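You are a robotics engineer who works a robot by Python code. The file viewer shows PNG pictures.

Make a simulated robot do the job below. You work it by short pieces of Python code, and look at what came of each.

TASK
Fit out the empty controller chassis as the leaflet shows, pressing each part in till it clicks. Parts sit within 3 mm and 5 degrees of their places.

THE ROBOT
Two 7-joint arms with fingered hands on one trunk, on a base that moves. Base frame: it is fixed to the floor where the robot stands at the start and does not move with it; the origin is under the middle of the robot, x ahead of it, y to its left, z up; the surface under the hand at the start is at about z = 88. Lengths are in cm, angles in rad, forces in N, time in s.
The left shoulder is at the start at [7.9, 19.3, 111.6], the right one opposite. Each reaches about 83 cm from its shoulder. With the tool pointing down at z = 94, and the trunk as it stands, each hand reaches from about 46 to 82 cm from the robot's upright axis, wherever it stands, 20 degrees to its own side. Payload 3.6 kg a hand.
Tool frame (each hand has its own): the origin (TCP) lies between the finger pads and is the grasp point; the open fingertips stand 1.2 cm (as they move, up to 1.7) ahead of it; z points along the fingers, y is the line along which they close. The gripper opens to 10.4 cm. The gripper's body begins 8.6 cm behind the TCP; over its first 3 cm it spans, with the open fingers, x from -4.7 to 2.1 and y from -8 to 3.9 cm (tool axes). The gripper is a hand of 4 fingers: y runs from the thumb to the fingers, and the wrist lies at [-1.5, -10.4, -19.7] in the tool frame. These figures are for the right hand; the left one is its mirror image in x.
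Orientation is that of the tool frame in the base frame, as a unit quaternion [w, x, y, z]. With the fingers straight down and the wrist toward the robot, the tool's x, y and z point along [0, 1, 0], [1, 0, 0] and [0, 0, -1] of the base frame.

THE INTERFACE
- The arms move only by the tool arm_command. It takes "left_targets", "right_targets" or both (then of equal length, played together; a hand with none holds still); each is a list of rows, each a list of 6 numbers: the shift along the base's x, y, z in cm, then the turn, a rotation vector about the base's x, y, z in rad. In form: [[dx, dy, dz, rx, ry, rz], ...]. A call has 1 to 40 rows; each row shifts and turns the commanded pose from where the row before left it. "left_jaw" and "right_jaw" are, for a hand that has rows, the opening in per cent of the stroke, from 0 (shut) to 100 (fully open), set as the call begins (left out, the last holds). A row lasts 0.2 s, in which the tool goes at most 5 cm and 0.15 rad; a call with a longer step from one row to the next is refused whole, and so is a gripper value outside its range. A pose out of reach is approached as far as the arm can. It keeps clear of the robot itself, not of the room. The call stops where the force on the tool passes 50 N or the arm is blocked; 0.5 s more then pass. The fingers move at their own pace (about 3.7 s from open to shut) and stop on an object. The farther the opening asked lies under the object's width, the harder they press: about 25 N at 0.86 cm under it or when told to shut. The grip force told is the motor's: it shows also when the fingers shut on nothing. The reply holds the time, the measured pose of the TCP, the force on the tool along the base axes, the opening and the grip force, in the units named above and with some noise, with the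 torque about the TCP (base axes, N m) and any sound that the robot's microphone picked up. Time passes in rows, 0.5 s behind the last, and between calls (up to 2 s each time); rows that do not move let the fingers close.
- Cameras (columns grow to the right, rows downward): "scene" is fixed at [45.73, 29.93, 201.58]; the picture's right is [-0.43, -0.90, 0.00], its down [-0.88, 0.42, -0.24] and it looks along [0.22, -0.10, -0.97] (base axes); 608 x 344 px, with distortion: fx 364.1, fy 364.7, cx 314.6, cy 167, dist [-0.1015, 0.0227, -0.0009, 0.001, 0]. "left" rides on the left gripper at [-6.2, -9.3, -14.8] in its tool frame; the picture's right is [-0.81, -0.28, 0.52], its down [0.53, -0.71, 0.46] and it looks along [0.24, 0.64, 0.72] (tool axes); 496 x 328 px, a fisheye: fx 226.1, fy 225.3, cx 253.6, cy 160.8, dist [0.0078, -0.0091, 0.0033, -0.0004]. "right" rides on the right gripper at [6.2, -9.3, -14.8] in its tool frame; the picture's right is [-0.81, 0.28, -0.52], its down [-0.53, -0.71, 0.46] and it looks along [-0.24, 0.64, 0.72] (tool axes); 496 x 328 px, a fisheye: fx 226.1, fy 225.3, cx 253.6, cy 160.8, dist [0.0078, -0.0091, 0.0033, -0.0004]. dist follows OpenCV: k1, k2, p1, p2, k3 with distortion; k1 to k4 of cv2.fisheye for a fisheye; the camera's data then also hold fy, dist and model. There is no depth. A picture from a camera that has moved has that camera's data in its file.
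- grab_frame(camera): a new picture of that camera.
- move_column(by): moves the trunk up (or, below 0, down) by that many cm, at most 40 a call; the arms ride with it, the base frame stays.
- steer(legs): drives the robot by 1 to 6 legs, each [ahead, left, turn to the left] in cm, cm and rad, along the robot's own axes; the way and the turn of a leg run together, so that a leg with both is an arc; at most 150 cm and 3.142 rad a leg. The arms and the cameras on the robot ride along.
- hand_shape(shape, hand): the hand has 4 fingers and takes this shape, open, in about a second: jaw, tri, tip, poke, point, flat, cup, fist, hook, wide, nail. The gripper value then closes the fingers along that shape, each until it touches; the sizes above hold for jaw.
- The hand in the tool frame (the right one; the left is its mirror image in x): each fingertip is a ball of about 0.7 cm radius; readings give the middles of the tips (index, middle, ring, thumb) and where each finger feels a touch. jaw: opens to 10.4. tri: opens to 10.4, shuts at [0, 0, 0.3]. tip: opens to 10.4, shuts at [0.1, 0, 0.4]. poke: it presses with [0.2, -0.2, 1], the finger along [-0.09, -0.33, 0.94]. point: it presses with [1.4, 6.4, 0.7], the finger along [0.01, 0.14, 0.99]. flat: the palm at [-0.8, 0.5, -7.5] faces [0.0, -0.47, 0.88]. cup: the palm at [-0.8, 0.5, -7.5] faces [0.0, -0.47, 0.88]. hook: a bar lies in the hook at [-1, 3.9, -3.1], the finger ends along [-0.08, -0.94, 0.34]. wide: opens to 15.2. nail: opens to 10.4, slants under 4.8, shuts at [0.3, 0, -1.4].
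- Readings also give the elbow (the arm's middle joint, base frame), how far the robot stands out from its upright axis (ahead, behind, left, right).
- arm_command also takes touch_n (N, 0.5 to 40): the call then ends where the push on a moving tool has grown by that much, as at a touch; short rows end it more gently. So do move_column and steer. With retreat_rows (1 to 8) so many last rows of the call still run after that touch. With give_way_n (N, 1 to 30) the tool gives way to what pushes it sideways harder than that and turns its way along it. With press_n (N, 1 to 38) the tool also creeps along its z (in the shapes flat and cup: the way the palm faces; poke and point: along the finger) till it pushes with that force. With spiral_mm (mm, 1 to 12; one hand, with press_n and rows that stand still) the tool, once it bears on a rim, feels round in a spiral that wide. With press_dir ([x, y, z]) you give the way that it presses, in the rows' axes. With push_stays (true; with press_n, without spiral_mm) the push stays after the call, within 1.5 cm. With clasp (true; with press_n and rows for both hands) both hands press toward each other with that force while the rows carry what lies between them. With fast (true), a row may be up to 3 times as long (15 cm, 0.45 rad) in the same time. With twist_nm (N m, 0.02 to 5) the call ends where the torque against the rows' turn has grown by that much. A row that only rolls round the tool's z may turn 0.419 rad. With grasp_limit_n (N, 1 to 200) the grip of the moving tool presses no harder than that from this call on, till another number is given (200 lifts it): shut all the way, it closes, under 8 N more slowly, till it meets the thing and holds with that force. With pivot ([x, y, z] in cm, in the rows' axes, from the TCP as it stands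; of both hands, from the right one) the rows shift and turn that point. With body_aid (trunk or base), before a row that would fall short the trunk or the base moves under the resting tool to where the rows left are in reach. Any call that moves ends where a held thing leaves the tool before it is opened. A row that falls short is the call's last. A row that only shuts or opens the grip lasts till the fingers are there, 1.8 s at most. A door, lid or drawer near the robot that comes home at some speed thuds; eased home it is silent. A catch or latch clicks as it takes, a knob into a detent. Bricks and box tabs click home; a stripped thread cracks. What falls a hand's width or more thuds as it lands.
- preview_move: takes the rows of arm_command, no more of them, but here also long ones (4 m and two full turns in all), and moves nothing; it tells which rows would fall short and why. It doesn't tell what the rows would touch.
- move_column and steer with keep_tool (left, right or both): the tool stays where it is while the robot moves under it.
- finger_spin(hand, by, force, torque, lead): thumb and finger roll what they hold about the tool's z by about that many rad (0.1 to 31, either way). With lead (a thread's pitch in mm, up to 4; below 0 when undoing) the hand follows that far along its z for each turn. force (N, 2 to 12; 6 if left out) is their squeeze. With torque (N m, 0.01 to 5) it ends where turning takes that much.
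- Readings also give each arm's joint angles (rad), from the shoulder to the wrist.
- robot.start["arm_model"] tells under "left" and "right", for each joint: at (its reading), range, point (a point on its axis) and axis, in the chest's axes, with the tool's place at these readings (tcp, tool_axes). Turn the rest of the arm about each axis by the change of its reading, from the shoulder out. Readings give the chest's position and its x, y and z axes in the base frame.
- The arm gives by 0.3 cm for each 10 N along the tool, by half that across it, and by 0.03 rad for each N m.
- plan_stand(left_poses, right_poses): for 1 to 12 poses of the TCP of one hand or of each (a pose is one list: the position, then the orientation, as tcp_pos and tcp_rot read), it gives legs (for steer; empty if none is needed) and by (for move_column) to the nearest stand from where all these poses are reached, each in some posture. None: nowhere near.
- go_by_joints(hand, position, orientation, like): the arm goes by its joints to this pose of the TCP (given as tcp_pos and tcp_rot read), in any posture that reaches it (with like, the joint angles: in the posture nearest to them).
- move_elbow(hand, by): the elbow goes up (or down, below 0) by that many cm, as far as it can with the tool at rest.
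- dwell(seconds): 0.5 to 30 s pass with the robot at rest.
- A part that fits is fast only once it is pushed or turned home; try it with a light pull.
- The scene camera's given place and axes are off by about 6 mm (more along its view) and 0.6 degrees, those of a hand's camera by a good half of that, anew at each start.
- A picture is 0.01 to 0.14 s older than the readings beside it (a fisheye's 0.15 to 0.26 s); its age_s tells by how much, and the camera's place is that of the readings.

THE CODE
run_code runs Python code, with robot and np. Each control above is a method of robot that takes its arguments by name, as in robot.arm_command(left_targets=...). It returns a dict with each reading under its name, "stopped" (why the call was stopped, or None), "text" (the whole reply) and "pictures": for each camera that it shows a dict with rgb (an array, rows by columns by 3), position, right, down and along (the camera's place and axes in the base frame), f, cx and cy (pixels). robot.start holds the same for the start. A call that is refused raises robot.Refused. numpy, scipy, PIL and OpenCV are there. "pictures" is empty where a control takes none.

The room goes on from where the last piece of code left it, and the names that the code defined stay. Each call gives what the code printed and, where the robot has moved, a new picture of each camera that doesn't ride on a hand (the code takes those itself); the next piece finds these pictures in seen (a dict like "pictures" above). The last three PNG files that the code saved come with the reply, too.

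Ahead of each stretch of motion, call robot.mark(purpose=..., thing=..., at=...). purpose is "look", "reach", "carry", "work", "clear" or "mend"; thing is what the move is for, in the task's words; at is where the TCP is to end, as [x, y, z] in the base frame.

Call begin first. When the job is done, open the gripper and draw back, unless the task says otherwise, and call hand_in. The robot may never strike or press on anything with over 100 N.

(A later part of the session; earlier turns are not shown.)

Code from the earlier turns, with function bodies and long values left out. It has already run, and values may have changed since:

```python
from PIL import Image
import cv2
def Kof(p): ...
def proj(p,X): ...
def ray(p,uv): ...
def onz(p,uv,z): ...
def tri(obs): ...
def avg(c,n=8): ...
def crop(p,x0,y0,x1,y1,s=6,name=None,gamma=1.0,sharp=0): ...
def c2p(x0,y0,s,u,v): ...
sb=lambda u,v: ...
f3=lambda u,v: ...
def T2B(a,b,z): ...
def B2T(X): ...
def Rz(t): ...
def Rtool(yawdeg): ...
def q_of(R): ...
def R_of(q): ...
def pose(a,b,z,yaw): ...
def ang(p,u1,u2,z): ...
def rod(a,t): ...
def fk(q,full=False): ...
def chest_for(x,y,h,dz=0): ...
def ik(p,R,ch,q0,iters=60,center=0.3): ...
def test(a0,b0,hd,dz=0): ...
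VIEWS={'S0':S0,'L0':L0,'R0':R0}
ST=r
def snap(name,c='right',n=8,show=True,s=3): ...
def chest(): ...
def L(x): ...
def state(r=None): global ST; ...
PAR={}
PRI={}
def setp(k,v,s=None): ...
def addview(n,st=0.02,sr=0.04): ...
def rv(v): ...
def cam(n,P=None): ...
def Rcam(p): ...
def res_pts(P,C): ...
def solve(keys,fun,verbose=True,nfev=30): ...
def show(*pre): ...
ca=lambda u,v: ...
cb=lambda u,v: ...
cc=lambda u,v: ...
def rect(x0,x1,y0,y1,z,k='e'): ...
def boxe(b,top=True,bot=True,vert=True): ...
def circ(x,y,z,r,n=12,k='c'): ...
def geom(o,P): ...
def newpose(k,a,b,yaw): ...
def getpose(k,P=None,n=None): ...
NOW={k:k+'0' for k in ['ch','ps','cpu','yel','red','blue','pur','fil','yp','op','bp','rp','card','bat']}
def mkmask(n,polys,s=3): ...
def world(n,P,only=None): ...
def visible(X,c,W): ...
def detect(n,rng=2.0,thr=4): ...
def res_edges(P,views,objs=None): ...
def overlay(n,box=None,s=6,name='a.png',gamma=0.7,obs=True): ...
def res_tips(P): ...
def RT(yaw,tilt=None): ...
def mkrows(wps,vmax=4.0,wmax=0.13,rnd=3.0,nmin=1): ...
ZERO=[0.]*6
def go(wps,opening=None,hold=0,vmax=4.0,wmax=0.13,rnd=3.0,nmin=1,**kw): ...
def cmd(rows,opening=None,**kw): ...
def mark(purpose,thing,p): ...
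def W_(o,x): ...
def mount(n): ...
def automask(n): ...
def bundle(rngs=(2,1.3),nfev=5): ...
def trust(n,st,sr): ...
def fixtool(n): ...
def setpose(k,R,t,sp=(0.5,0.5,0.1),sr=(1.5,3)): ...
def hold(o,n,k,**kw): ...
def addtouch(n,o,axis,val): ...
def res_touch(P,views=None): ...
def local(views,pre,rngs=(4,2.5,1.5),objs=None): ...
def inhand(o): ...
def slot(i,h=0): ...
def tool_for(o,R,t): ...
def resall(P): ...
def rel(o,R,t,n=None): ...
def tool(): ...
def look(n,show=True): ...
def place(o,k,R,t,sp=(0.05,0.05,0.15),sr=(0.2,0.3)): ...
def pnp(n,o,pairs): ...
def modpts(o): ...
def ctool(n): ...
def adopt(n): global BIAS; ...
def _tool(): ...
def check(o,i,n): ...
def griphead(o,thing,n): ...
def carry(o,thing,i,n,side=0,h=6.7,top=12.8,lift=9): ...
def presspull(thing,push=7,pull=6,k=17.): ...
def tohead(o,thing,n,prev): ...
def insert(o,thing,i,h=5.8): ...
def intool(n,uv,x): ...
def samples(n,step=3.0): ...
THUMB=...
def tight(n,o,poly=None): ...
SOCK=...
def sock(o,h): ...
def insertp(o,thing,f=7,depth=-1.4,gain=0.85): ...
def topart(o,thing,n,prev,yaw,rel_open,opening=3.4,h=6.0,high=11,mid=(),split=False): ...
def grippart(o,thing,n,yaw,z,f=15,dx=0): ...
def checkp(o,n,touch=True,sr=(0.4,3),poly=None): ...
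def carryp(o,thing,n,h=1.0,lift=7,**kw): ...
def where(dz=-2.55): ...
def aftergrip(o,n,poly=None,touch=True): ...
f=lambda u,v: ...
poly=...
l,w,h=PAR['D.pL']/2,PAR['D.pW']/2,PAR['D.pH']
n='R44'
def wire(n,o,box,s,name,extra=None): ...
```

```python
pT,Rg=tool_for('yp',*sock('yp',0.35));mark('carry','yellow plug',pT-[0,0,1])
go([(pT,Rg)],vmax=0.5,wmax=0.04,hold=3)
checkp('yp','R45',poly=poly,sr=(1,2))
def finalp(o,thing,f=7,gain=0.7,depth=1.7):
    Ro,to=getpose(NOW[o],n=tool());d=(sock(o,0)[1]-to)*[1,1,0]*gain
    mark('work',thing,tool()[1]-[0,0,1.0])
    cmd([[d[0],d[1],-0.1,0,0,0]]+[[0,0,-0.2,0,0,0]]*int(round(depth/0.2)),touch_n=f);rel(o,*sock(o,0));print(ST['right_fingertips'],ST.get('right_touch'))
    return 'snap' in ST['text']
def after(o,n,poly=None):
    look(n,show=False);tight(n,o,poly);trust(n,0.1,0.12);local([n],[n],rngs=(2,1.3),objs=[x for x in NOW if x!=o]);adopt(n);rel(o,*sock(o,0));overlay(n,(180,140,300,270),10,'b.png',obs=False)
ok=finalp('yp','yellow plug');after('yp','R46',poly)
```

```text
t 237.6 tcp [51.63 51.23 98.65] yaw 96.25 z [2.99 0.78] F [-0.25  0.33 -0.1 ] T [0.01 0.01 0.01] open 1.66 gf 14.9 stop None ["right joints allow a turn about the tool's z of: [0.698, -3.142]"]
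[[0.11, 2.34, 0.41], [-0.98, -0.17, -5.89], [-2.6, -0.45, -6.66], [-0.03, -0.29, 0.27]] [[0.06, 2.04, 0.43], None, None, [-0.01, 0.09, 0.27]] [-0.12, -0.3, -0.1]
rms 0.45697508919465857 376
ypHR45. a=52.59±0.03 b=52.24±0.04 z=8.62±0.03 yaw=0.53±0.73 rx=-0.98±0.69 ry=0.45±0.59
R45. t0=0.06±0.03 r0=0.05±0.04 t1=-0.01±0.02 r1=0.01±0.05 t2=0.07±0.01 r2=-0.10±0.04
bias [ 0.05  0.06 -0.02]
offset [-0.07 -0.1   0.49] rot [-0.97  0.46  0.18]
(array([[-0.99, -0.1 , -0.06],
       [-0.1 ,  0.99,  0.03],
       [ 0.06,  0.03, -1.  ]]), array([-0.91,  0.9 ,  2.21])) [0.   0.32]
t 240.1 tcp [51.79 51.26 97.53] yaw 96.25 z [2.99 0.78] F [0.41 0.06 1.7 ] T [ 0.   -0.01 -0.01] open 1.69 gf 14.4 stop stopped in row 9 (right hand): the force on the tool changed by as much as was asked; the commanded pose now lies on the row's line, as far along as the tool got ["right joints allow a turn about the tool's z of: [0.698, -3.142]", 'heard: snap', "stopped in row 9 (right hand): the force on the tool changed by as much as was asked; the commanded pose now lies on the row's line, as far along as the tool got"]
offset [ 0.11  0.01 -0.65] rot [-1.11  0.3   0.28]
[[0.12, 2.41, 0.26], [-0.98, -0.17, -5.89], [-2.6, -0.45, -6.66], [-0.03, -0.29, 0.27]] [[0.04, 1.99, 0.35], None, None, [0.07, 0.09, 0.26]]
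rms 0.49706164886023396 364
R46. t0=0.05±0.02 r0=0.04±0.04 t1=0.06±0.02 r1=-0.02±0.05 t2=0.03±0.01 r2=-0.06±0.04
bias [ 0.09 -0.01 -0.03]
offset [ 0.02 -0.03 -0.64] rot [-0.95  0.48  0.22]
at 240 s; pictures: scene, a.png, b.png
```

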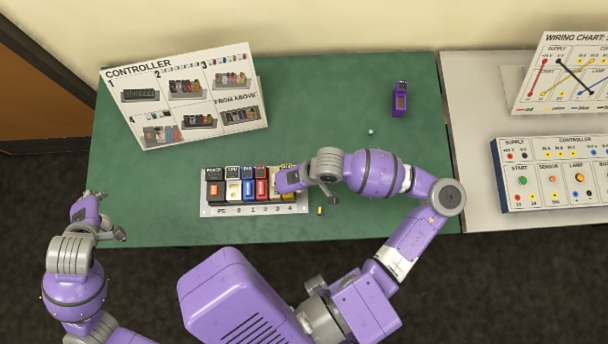

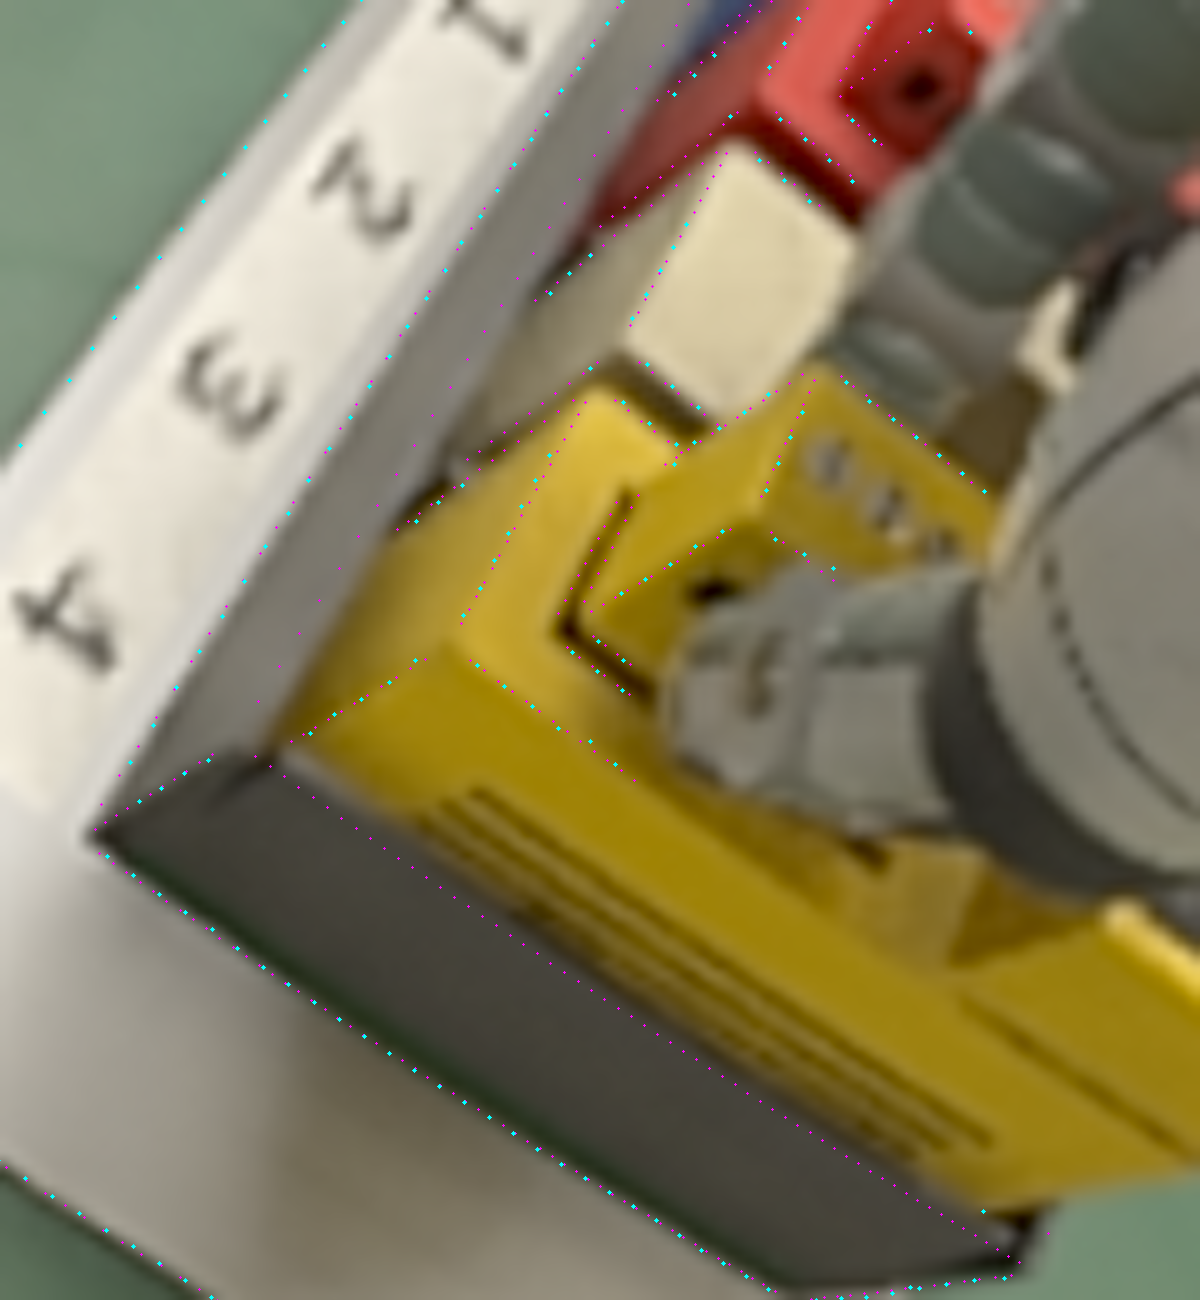

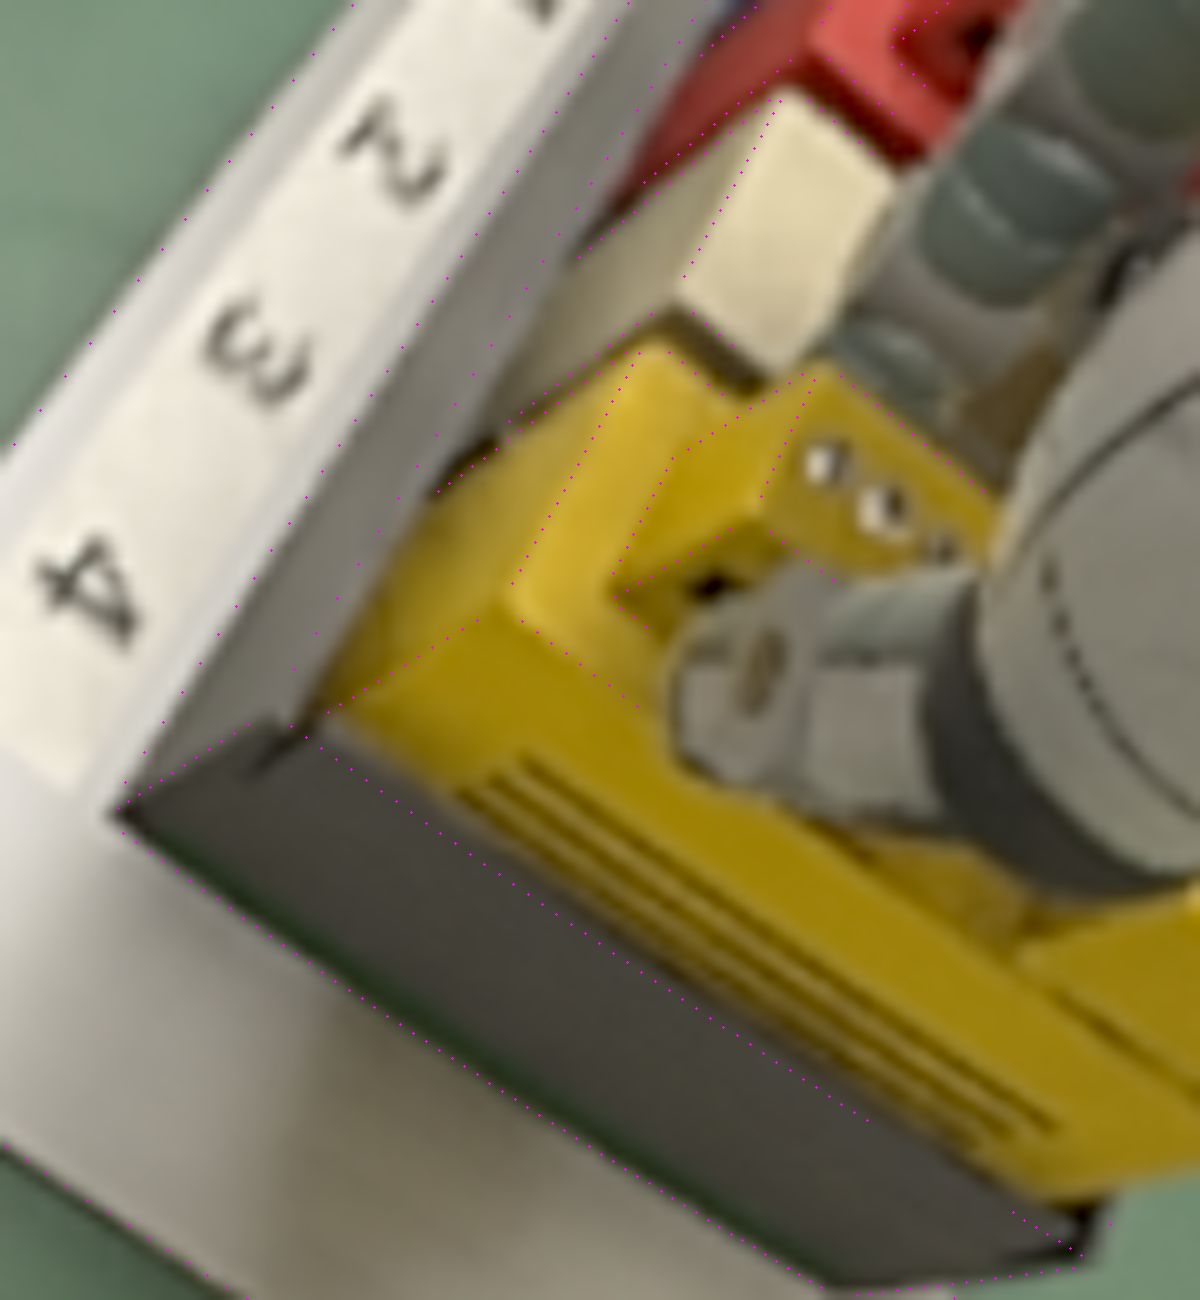

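```python
z0=tool()[1][2];presspull('yellow plug',push=6,pull=2.5);rel('yp',*sock('yp',0))
assert ST['right_mean force'][2]<-1.2 and tool()[1][2]-z0<0.25
place('yp','yp1',*sock('yp',-0.66),sr=(0.3,1))
p0=tool()[1];yw=PAR['card0.yaw']+180
wps=[(p0+[0,0,4],None),(W_('card',[0,0,11.5]),RT(yw)),(W_('card',[0,0,2.45]),None)]
print(robot.preview_move(right_targets=mkrows(wps,rnd=2))['text'])
q=np.array(ST['right_joint angles']);print(q)
for f_ in [.25,.5,.75,1]:
    q,e,m,el=ik(T2B(*(p0+(wps[-1][0]-p0)*f_)),Rtool(96+(yw-96)*f_),chest(),q,iters=25);print(q,e,m,B2T(el))
```

```text
t 241.9 tcp [51.81 51.28 97.58] yaw 96.36 z [2.91 0.64] F [-0.51 -0.32 -2.5 ] T [-0.04  0.01  0.02] open 1.69 gf 14.9 stop None ["right joints allow a turn about the tool's z of: [0.698, -3.142]"]
mean [-0.23, -1.08, -2.04] [[0.07, 1.95, 0.31], None, None, [0.0, 0.13, 0.36]]
offset [ 0.15 -0.05 -0.61] rot [-1.25  0.38  0.39]
every row is in reach
right fingertips at the last pose, as now bent (base frame): [[57.5, 23.1, 90.1], [60.2, 22.5, 96.3], [61.3, 23.9, 97.0], [59.9, 21.7, 90.1]]
[ 2.17  1.4  -1.43  2.24  1.86 -1.08 -0.34]
[ 2.11  1.38 -1.43  2.14  2.07 -1.19 -0.77] 3.2299637461572854e-14 0.37512792218175983 [ 45.45  13.72 112.23]
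[ 2.06  1.36 -1.44  2.09  2.17 -1.33 -1.12] 1.2326121003893714e-14 0.41847382843313774 [ 45.86  14.15 111.72]
[ 2.02  1.33 -1.46  2.08  2.19 -1.47 -1.4 ] 3.01983044129453e-14 0.436295542492942 [ 46.5   14.88 111.22]
[ 2.    1.3  -1.49  2.09  2.16 -1.6  -1.65] 1.316375497046946e-14 0.40441330450377855 [ 47.13  15.66 110.76]
at 242 s; pictures: scene
```

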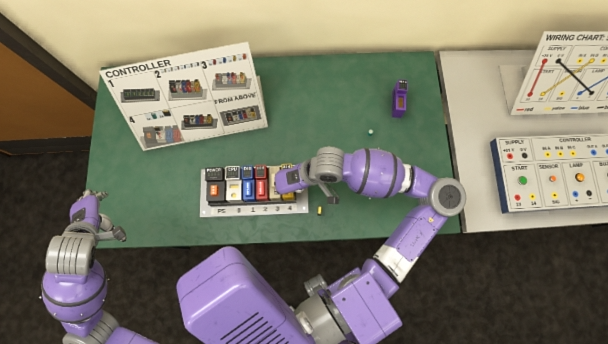

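```python
topart('card','memory card','R47','yellow plug',yw,4.6,opening=4.1,h=6.2,high=12)
```

```text
t 243.6 tcp [51.8  51.38 97.65] yaw 96.25 z [2.94 1.  ] F [-0.16  0.91  0.7 ] T [ 0.01 -0.02  0.01] open 4.92 gf 0.1 stop None ["right joints allow a turn about the tool's z of: [0.698, -3.142]"]
[[0.02, 3.22, 0.35], [-0.86, -0.44, -4.71], [-2.56, -0.66, -5.67], [0.05, -3.1, 0.25]] None
t 247.4 tcp [46.41 43.26 94.09] yaw 169.93 z [-0.25  0.05] F [-0.58 -0.68  0.1 ] T [0.02 0.01 0.  ] open 4.05 gf 0.0 stop None ["right joints allow a turn about the tool's z of: [1.396, -2.094]"]
[[-0.03, 2.78, 0.46], [-0.86, -0.44, -4.71], [-2.56, -0.66, -5.67], [-0.03, -2.8, 0.29]]
rms 0.7269064349381553 262
R47. t0=-0.19±0.02 r0=-0.07±0.06 t1=0.05±0.02 r1=-0.08±0.07 t2=0.06±0.02 r2=0.03±0.07
card0. a=46.56±0.03 b=43.09±0.02 yaw=-8.55±0.79
bias [ 0.   -0.1  -0.14]
at 247 s; pictures: scene, b.png
```

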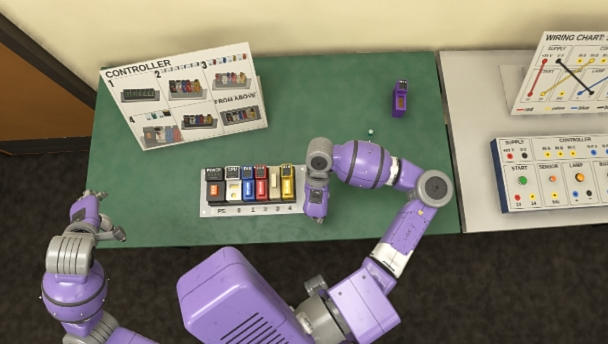

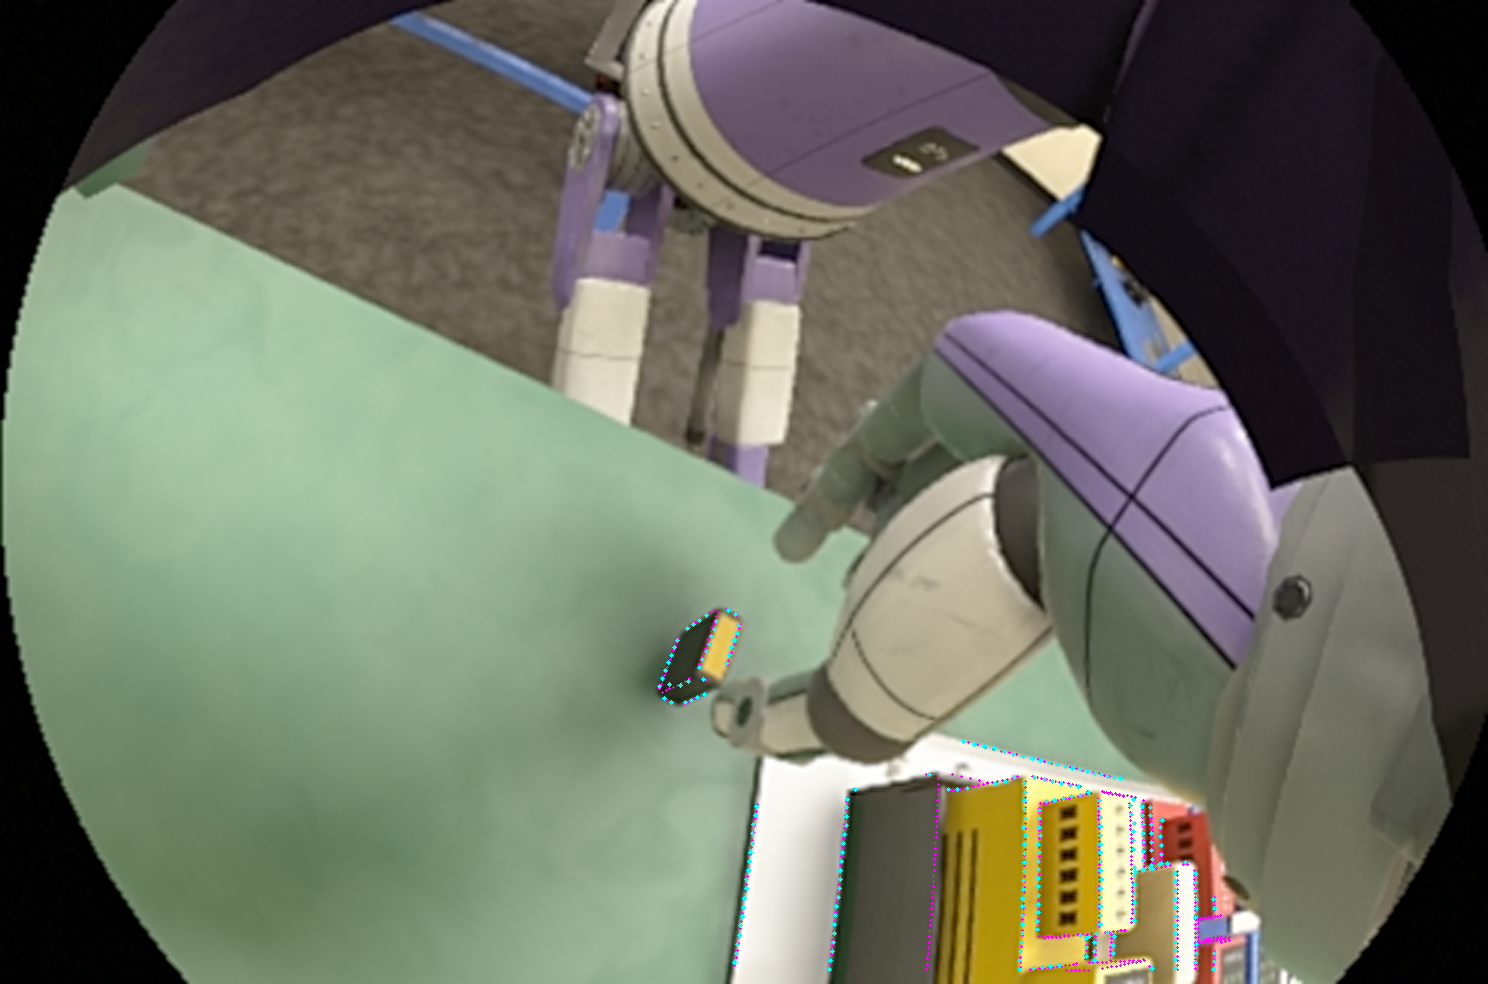

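```python
g=W_('card',[0,0,2.5]);mark('reach','memory card',g);p0=tool()[1];print(g-p0)
g2=g.copy();g2[:2]=p0[:2]+0.6*(g-p0)[:2]
go([(g2,RT(170.6))],vmax=2,hold=3,opening=3.5);print(ST['right_fingertips'])
n='R48';look(n,show=False);trust(n,0.1,0.1);local([n],[n],rngs=(3,2,1.3));adopt(n)
Rt,pt=tool();print('card in tool',Rt.T@(W_('card',[0,0,2.2])-pt));overlay(n,(200,150,300,260),11,'b.png')
```

```text
[ 0.1  -0.02 -3.76]
t 249.1 tcp [46.48 43.12 90.48] yaw 170.70 z [ 0.25 -0.05] F [-0.5 -1.4  0.3] T [-0.01 -0.03  0.  ] open 3.49 gf 0.1 stop None ["right joints allow a turn about the tool's z of: [1.396, -2.094]"]
[[-0.02, 2.39, 0.4], [-0.86, -0.44, -4.71], [-2.48, -0.74, -5.54], [-0.03, -2.51, 0.27]]
rms 0.7278036113287557 146
R48. t0=-0.19±0.03 r0=-0.12±0.07 t1=-0.05±0.03 r1=-0.01±0.08 t2=-0.08±0.02 r2=-0.05±0.07
bias [ 0.   -0.22 -0.  ]
card in tool [-0.1  -0.    0.37]
at 249 s; pictures: scene, b.png
```

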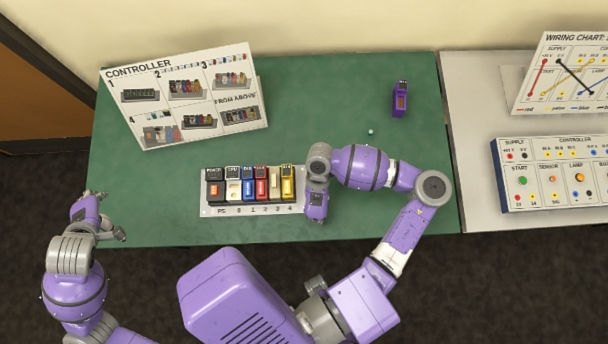

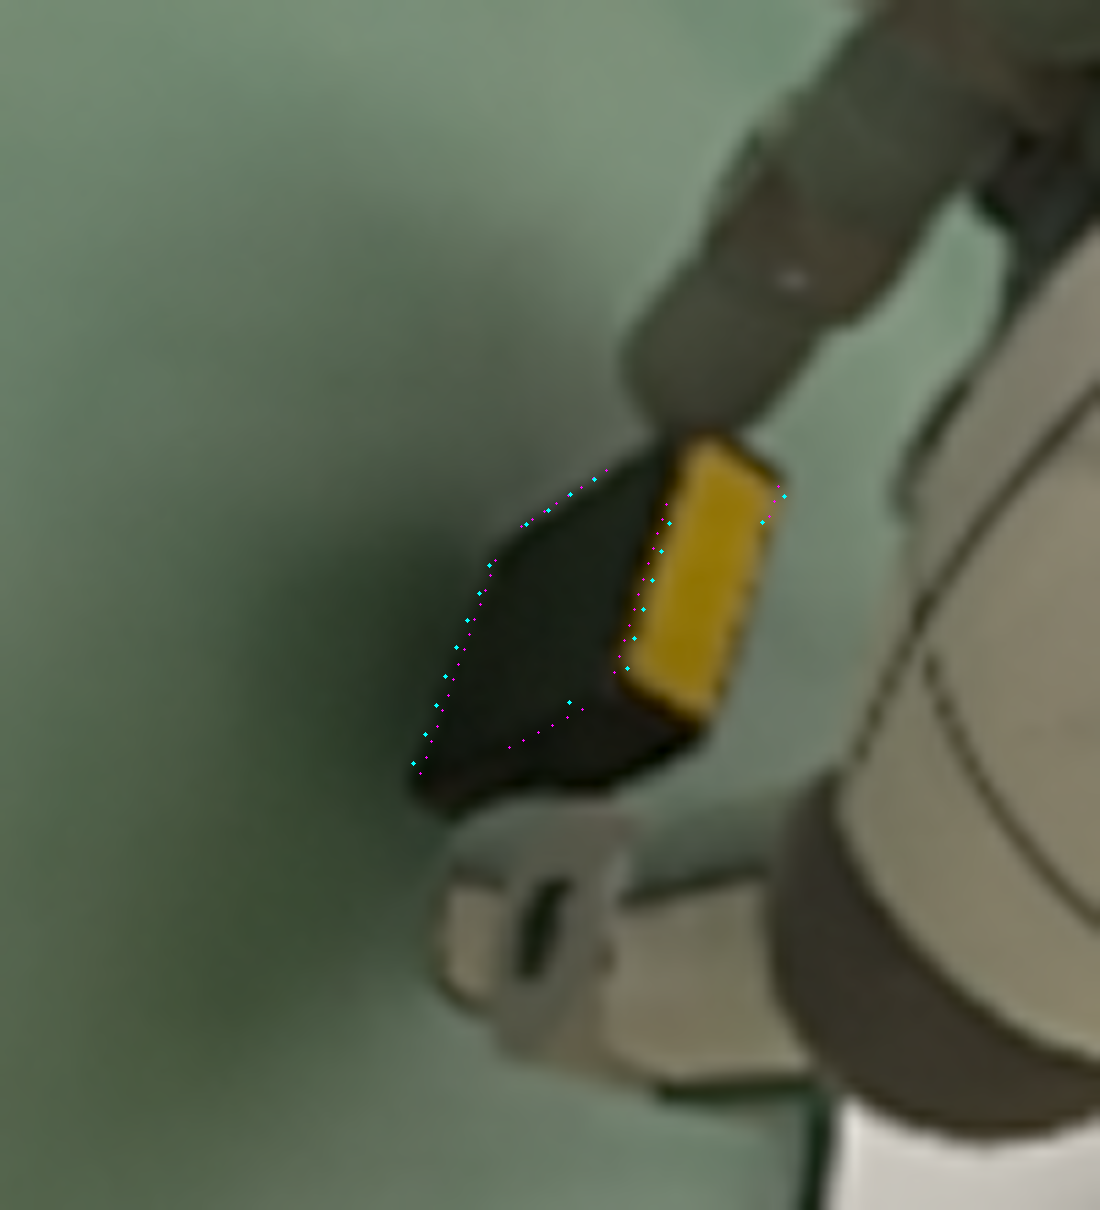

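```python
_geom=geom
setp('D.klL',2.1,0.3);setp('D.klW',0.65,0.2)
def geom(o,P):
    bx,ln=_geom(o,P)
    if o=='card': ln=boxe(bx[0],top=False)+rect(-P['D.klL']/2,P['D.klL']/2,-P['D.klW']/2,P['D.klW']/2,P['D.kH']+0.02)
    return bx,ln
cmd([ZERO]*4,opening=0,grasp_limit_n=12);print(ST['right_fingertips'],ST.get('right_touch'))
tight('R48','card',THUMB+[-3,13])
local(['R4','R7','R8','R12','R41','R47','R48'],['card0','D.klL','D.klW','D.kL','D.kW','D.kH'],rngs=(2,1.5,1.2),objs=['card'])
n='R49';look(n,show=False);hold('card',n,'cardH',sp=(0.3,0.3,0.04),sr=(2,5));trust(n,0.15,0.1);cpoly=THUMB+[-1.2,5];tight(n,'card',cpoly)
addtouch(n,'card',0,lambda P:0)
local([n],['cardH',n],rngs=(3,2,1.3));adopt(n);print(inhand('card'),res_touch(PAR,[n]));wire(n,'card',(225,170,290,240),14,'a.png')
```

```text
t 251.2 tcp [46.48 43.12 90.48] yaw 170.45 z [0.32 0.04] F [-0.28 -0.12 -0.8 ] T [-0.    0.05 -0.01] open 2.12 gf 11.9 stop None ["right joints allow a turn about the tool's z of: [1.396, -2.094]"]
[[0.04, 1.55, 0.34], [-0.81, -0.25, -5.68], [-2.57, -0.6, -6.52], [0.08, -1.94, 0.29]] [[0.11, 1.23, 0.36], None, None, [0.02, -1.45, 0.3]]
rms 0.5453638349596035 239
card0. a=46.56±0.01 b=43.12±0.01 yaw=-9.77±0.35
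D.klL =2.05±0.02
D.klW =0.77±0.01
D.kL =2.50±0.02
D.kW =0.91±0.02
D.kH =2.90±0.01
rms 0.5907477348650021 164
cardH. a=46.64±0.04 b=43.02±0.03 z=0.02±0.04 yaw=-8.45±0.90 rx=-1.98±0.51 ry=-1.39±1.15
R49. t0=-0.17±0.03 r0=-0.15±0.08 t1=-0.04±0.03 r1=0.00±0.08 t2=-0.10±0.02 r2=-0.09±0.08
bias [ 0.01 -0.21  0.01]
(array([[-0.02, -1.  , -0.03],
       [-1.  ,  0.02,  0.03],
       [-0.03,  0.03, -1.  ]]), array([-0.05, -0.09,  2.56])) [0.   1.99]
at 251 s; pictures: scene, a.png
```

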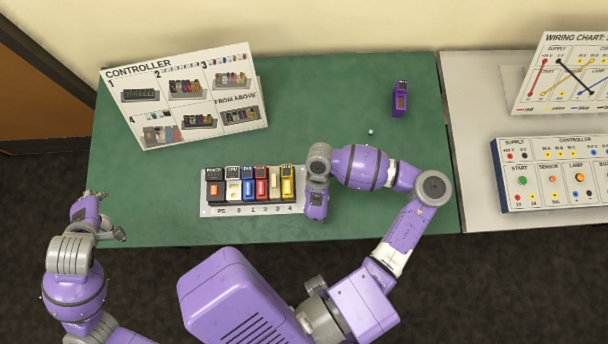

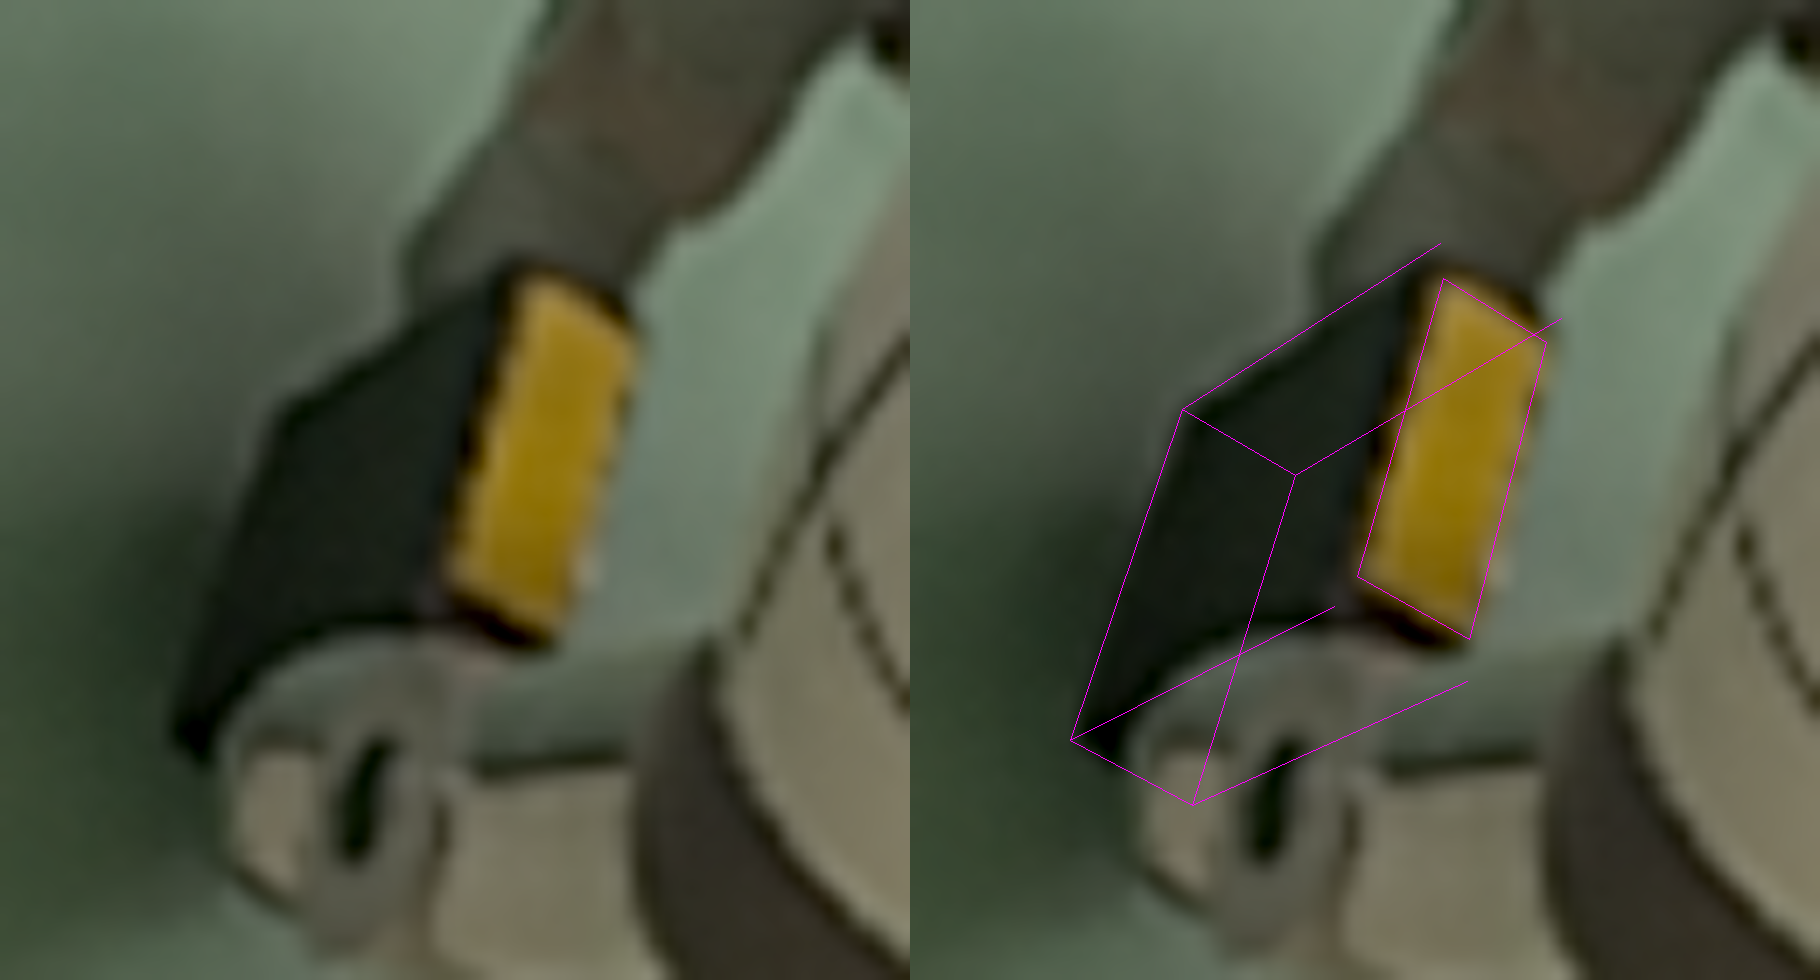

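```python
carryp('card','memory card','R50',h=0.8,lift=12.3,touch=False,sr=(1.5,3),poly=cpoly)
n='R50';addtouch(n,'card',0,lambda P:0);local([n],[NOW['card'],n],rngs=(1.3,));adopt(n);rel('card',*sock('card',0));print(inhand('card'))
wire(n,'card',(215,170,280,240),14,'b.png','cpu')
```

```text
t 255.5 tcp [53.63 68.3  99.17] yaw 89.15 z [1.74 1.27] F [ 0.52 -0.21 -0.5 ] T [-0.01 -0.04  0.  ] open 2.12 gf 12.1 stop None ["right joints allow a turn about the tool's z of: [3.316, -2.793]"]
[[0.04, 1.55, 0.34], [-0.79, -0.28, -5.94], [-2.47, -0.42, -6.6], [0.06, -1.9, 0.24]] [[0.1, 1.18, 0.46], None, None, [0.17, -1.44, 0.26]] [0.11, 0.33, 0.07]
rms 0.65222521653846 587
cardHR50. a=53.63±0.04 b=68.13±0.05 z=8.87±0.04 yaw=-91.08±0.92 rx=1.21±1.11 ry=0.38±0.65
R50. t0=-0.16±0.01 r0=-0.11±0.05 t1=0.15±0.02 r1=0.07±0.04 t2=0.02±0.01 r2=-0.17±0.03
bias [-0.08 -0.11 -0.17]
offset [-0.03 -0.21  0.72] rot [-0.39  1.21 -1.01]
(array([[ 0.  , -1.  , -0.03],
       [-1.  , -0.  ,  0.  ],
       [-0.  ,  0.03, -1.  ]]), array([ 0.06, -0.11,  2.39])) [0.]
rms 0.6532218745133304 590
cardHR50. a=53.62±0.03 b=68.11±0.04 z=8.88±0.03 yaw=-91.02±0.93 rx=1.29±1.08 ry=0.41±0.66
R50. t0=-0.16±0.01 r0=-0.11±0.05 t1=0.15±0.02 r1=0.07±0.04 t2=0.02±0.01 r2=-0.17±0.03
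bias [-0.08 -0.11 -0.17]
offset [-0.02 -0.21  0.73] rot [-0.42  1.28 -0.94]
(array([[ 0.  , -1.  , -0.03],
       [-1.  , -0.  ,  0.  ],
       [-0.  ,  0.03, -1.  ]]), array([ 0.06, -0.12,  2.38]))
at 256 s; pictures: scene, a.png, b.png
```

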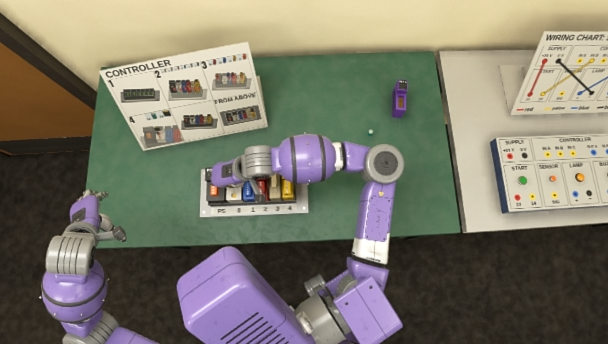

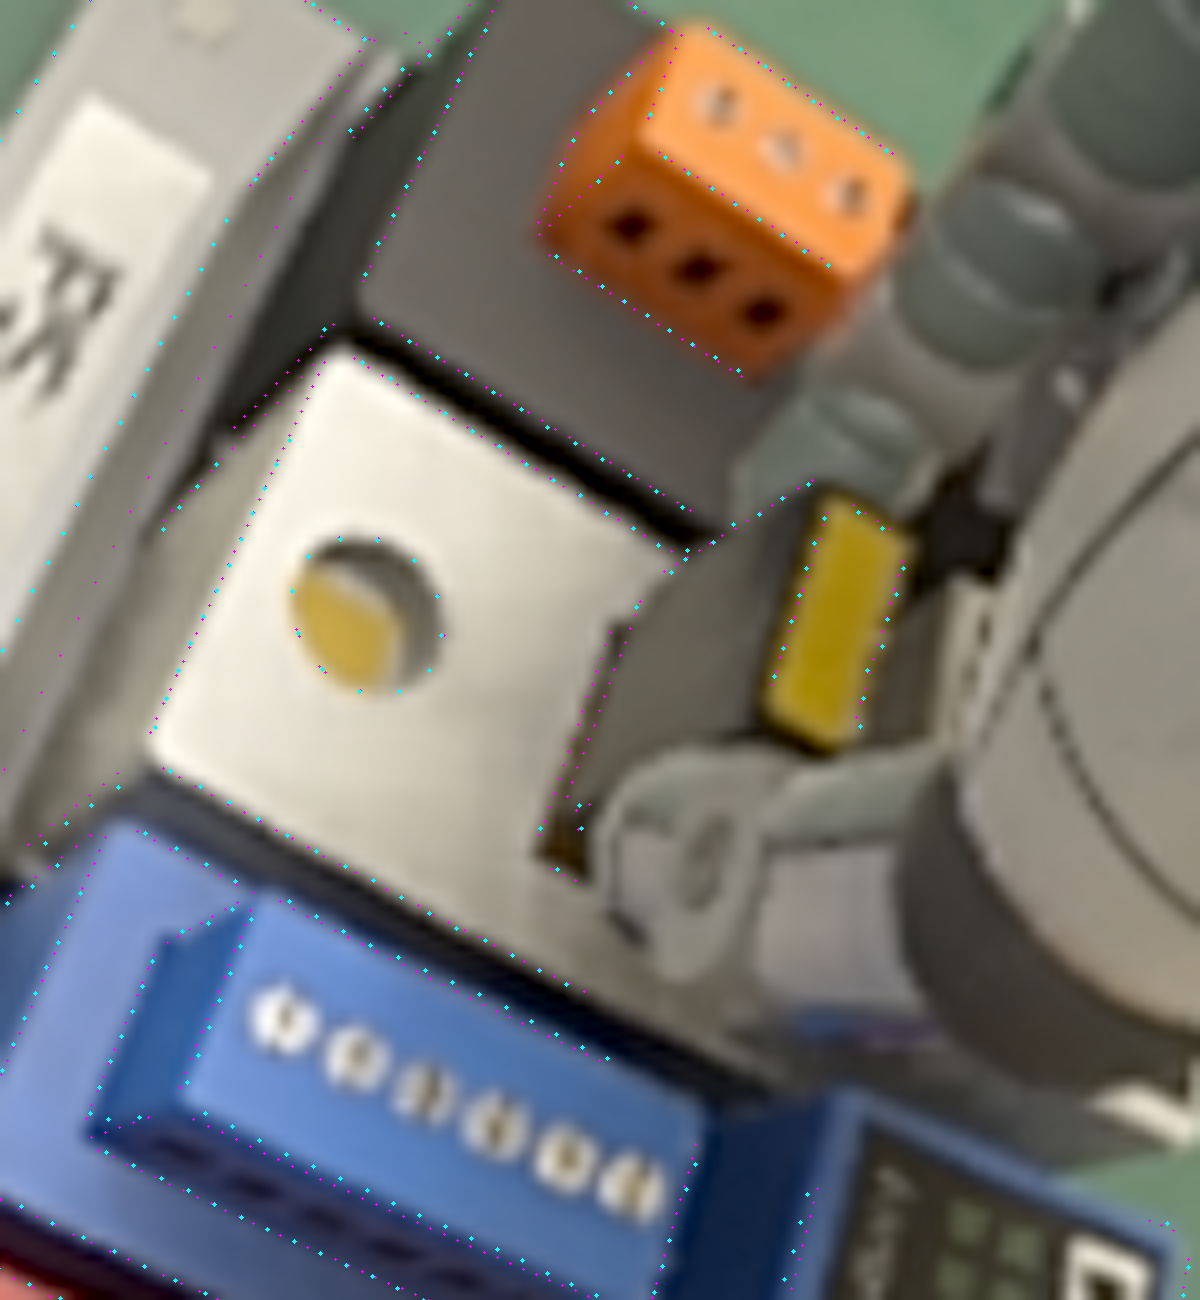

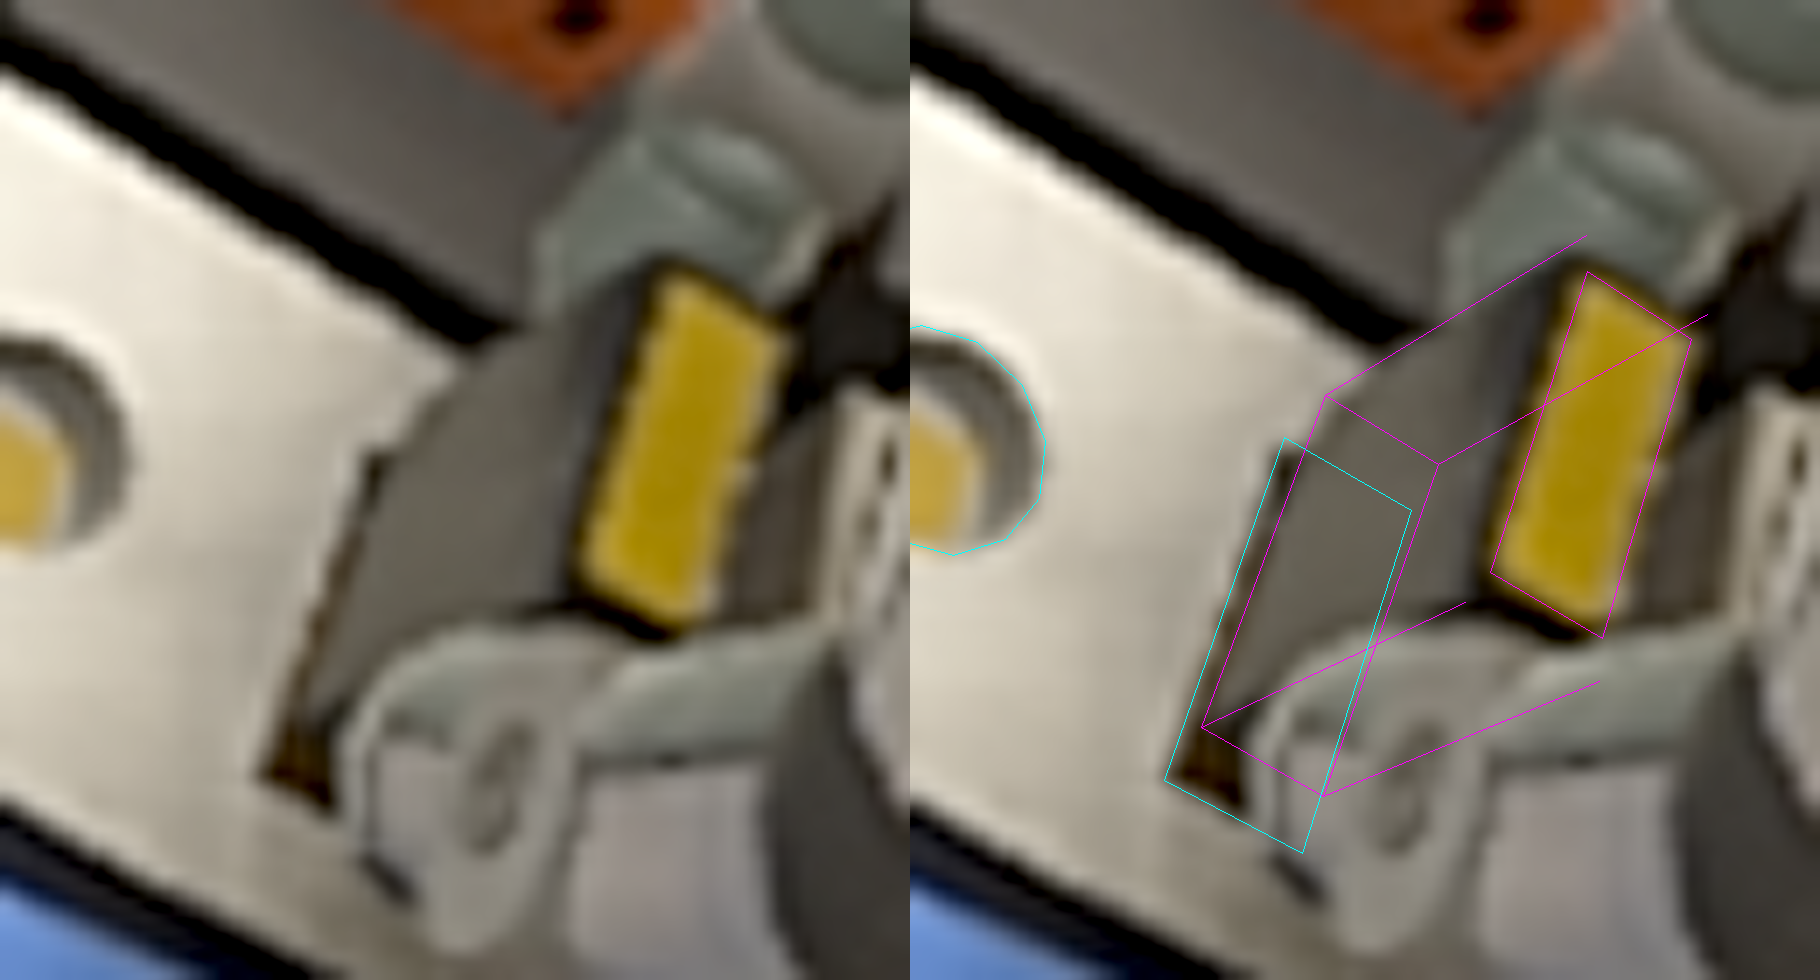

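```python
def checkp(o,n,touch=None,sr=(1,2),poly=None):
    print(ST['right_fingertips'],ST.get('right_touch'),ST.get('right_mean force'))
    look(n,show=False);tight(n,o,poly);trust(n,0.12,0.12);local([n],[n],rngs=(3,2,1.3),objs=[x for x in NOW if x!=o]);adopt(n)
    hold(o,n,o+'H'+n,sp=(0.2,0.2,0.03),sr=sr)
    if touch is not None: addtouch(n,o,touch,lambda P:0)
    local([n],[o+'H'+n],rngs=(3,2,1.3),objs=[o]);rel(o,*sock(o,0));print(inhand(o),res_touch(PAR,[n]))
    wire(n,o,(215,170,280,240),14,'a.png',SOCK[o][0])
NOW['card']='cardH';checkp('card','R51',touch=0,sr=(1.5,2),poly=cpoly)
ok=finalp('card','memory card',gain=0.9);after('card','R52',cpoly)
```

```text
[[0.04, 1.55, 0.34], [-0.79, -0.28, -5.94], [-2.47, -0.42, -6.6], [0.06, -1.9, 0.24]] [[0.1, 1.18, 0.46], None, None, [0.17, -1.44, 0.26]] [0.11, 0.33, 0.07]
rms 0.6509136888937423 563
R51. t0=-0.16±0.01 r0=-0.12±0.05 t1=0.15±0.02 r1=0.06±0.04 t2=0.02±0.01 r2=-0.17±0.03
bias [-0.08 -0.11 -0.17]
rms 0.787067202365225 34
cardHR51. a=53.72±0.04 b=68.17±0.04 z=8.73±0.03 yaw=-88.85±0.94 rx=0.70±1.07 ry=0.00±0.69
offset [-0.07 -0.11  0.58] rot [0.   0.7  1.22]
(array([[-0.04, -1.  , -0.03],
       [-1.  ,  0.04,  0.01],
       [-0.01,  0.03, -1.  ]]), array([-0.03, -0.07,  2.54])) [0.   2.04]
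t 257.7 tcp [53.67 68.26 98.08] yaw 89.17 z [1.69 1.5 ] F [ 0.08 -0.18  7.1 ] T [ 0.03 -0.02  0.  ] open 2.12 gf 12.1 stop None ["right joints allow a turn about the tool's z of: [3.316, -2.967]"]
offset [-0.04 -0.14 -0.65] rot [0.21 0.73 1.32]
[[0.09, 1.82, 0.4], [-0.79, -0.28, -5.94], [-2.47, -0.42, -6.6], [0.06, -1.9, 0.24]] [[0.09, 1.22, 0.41], None, None, [0.01, -1.45, 0.28]]
rms 0.6968328352375713 565
R52. t0=-0.03±0.01 r0=-0.07±0.05 t1=0.07±0.02 r1=-0.01±0.03 t2=-0.06±0.01 r2=-0.26±0.03
bias [-0.02 -0.08 -0.01]
offset [-0.07 -0.03 -0.6 ] rot [0.1  0.92 1.24]
at 258 s; pictures: scene, a.png, b.png
```

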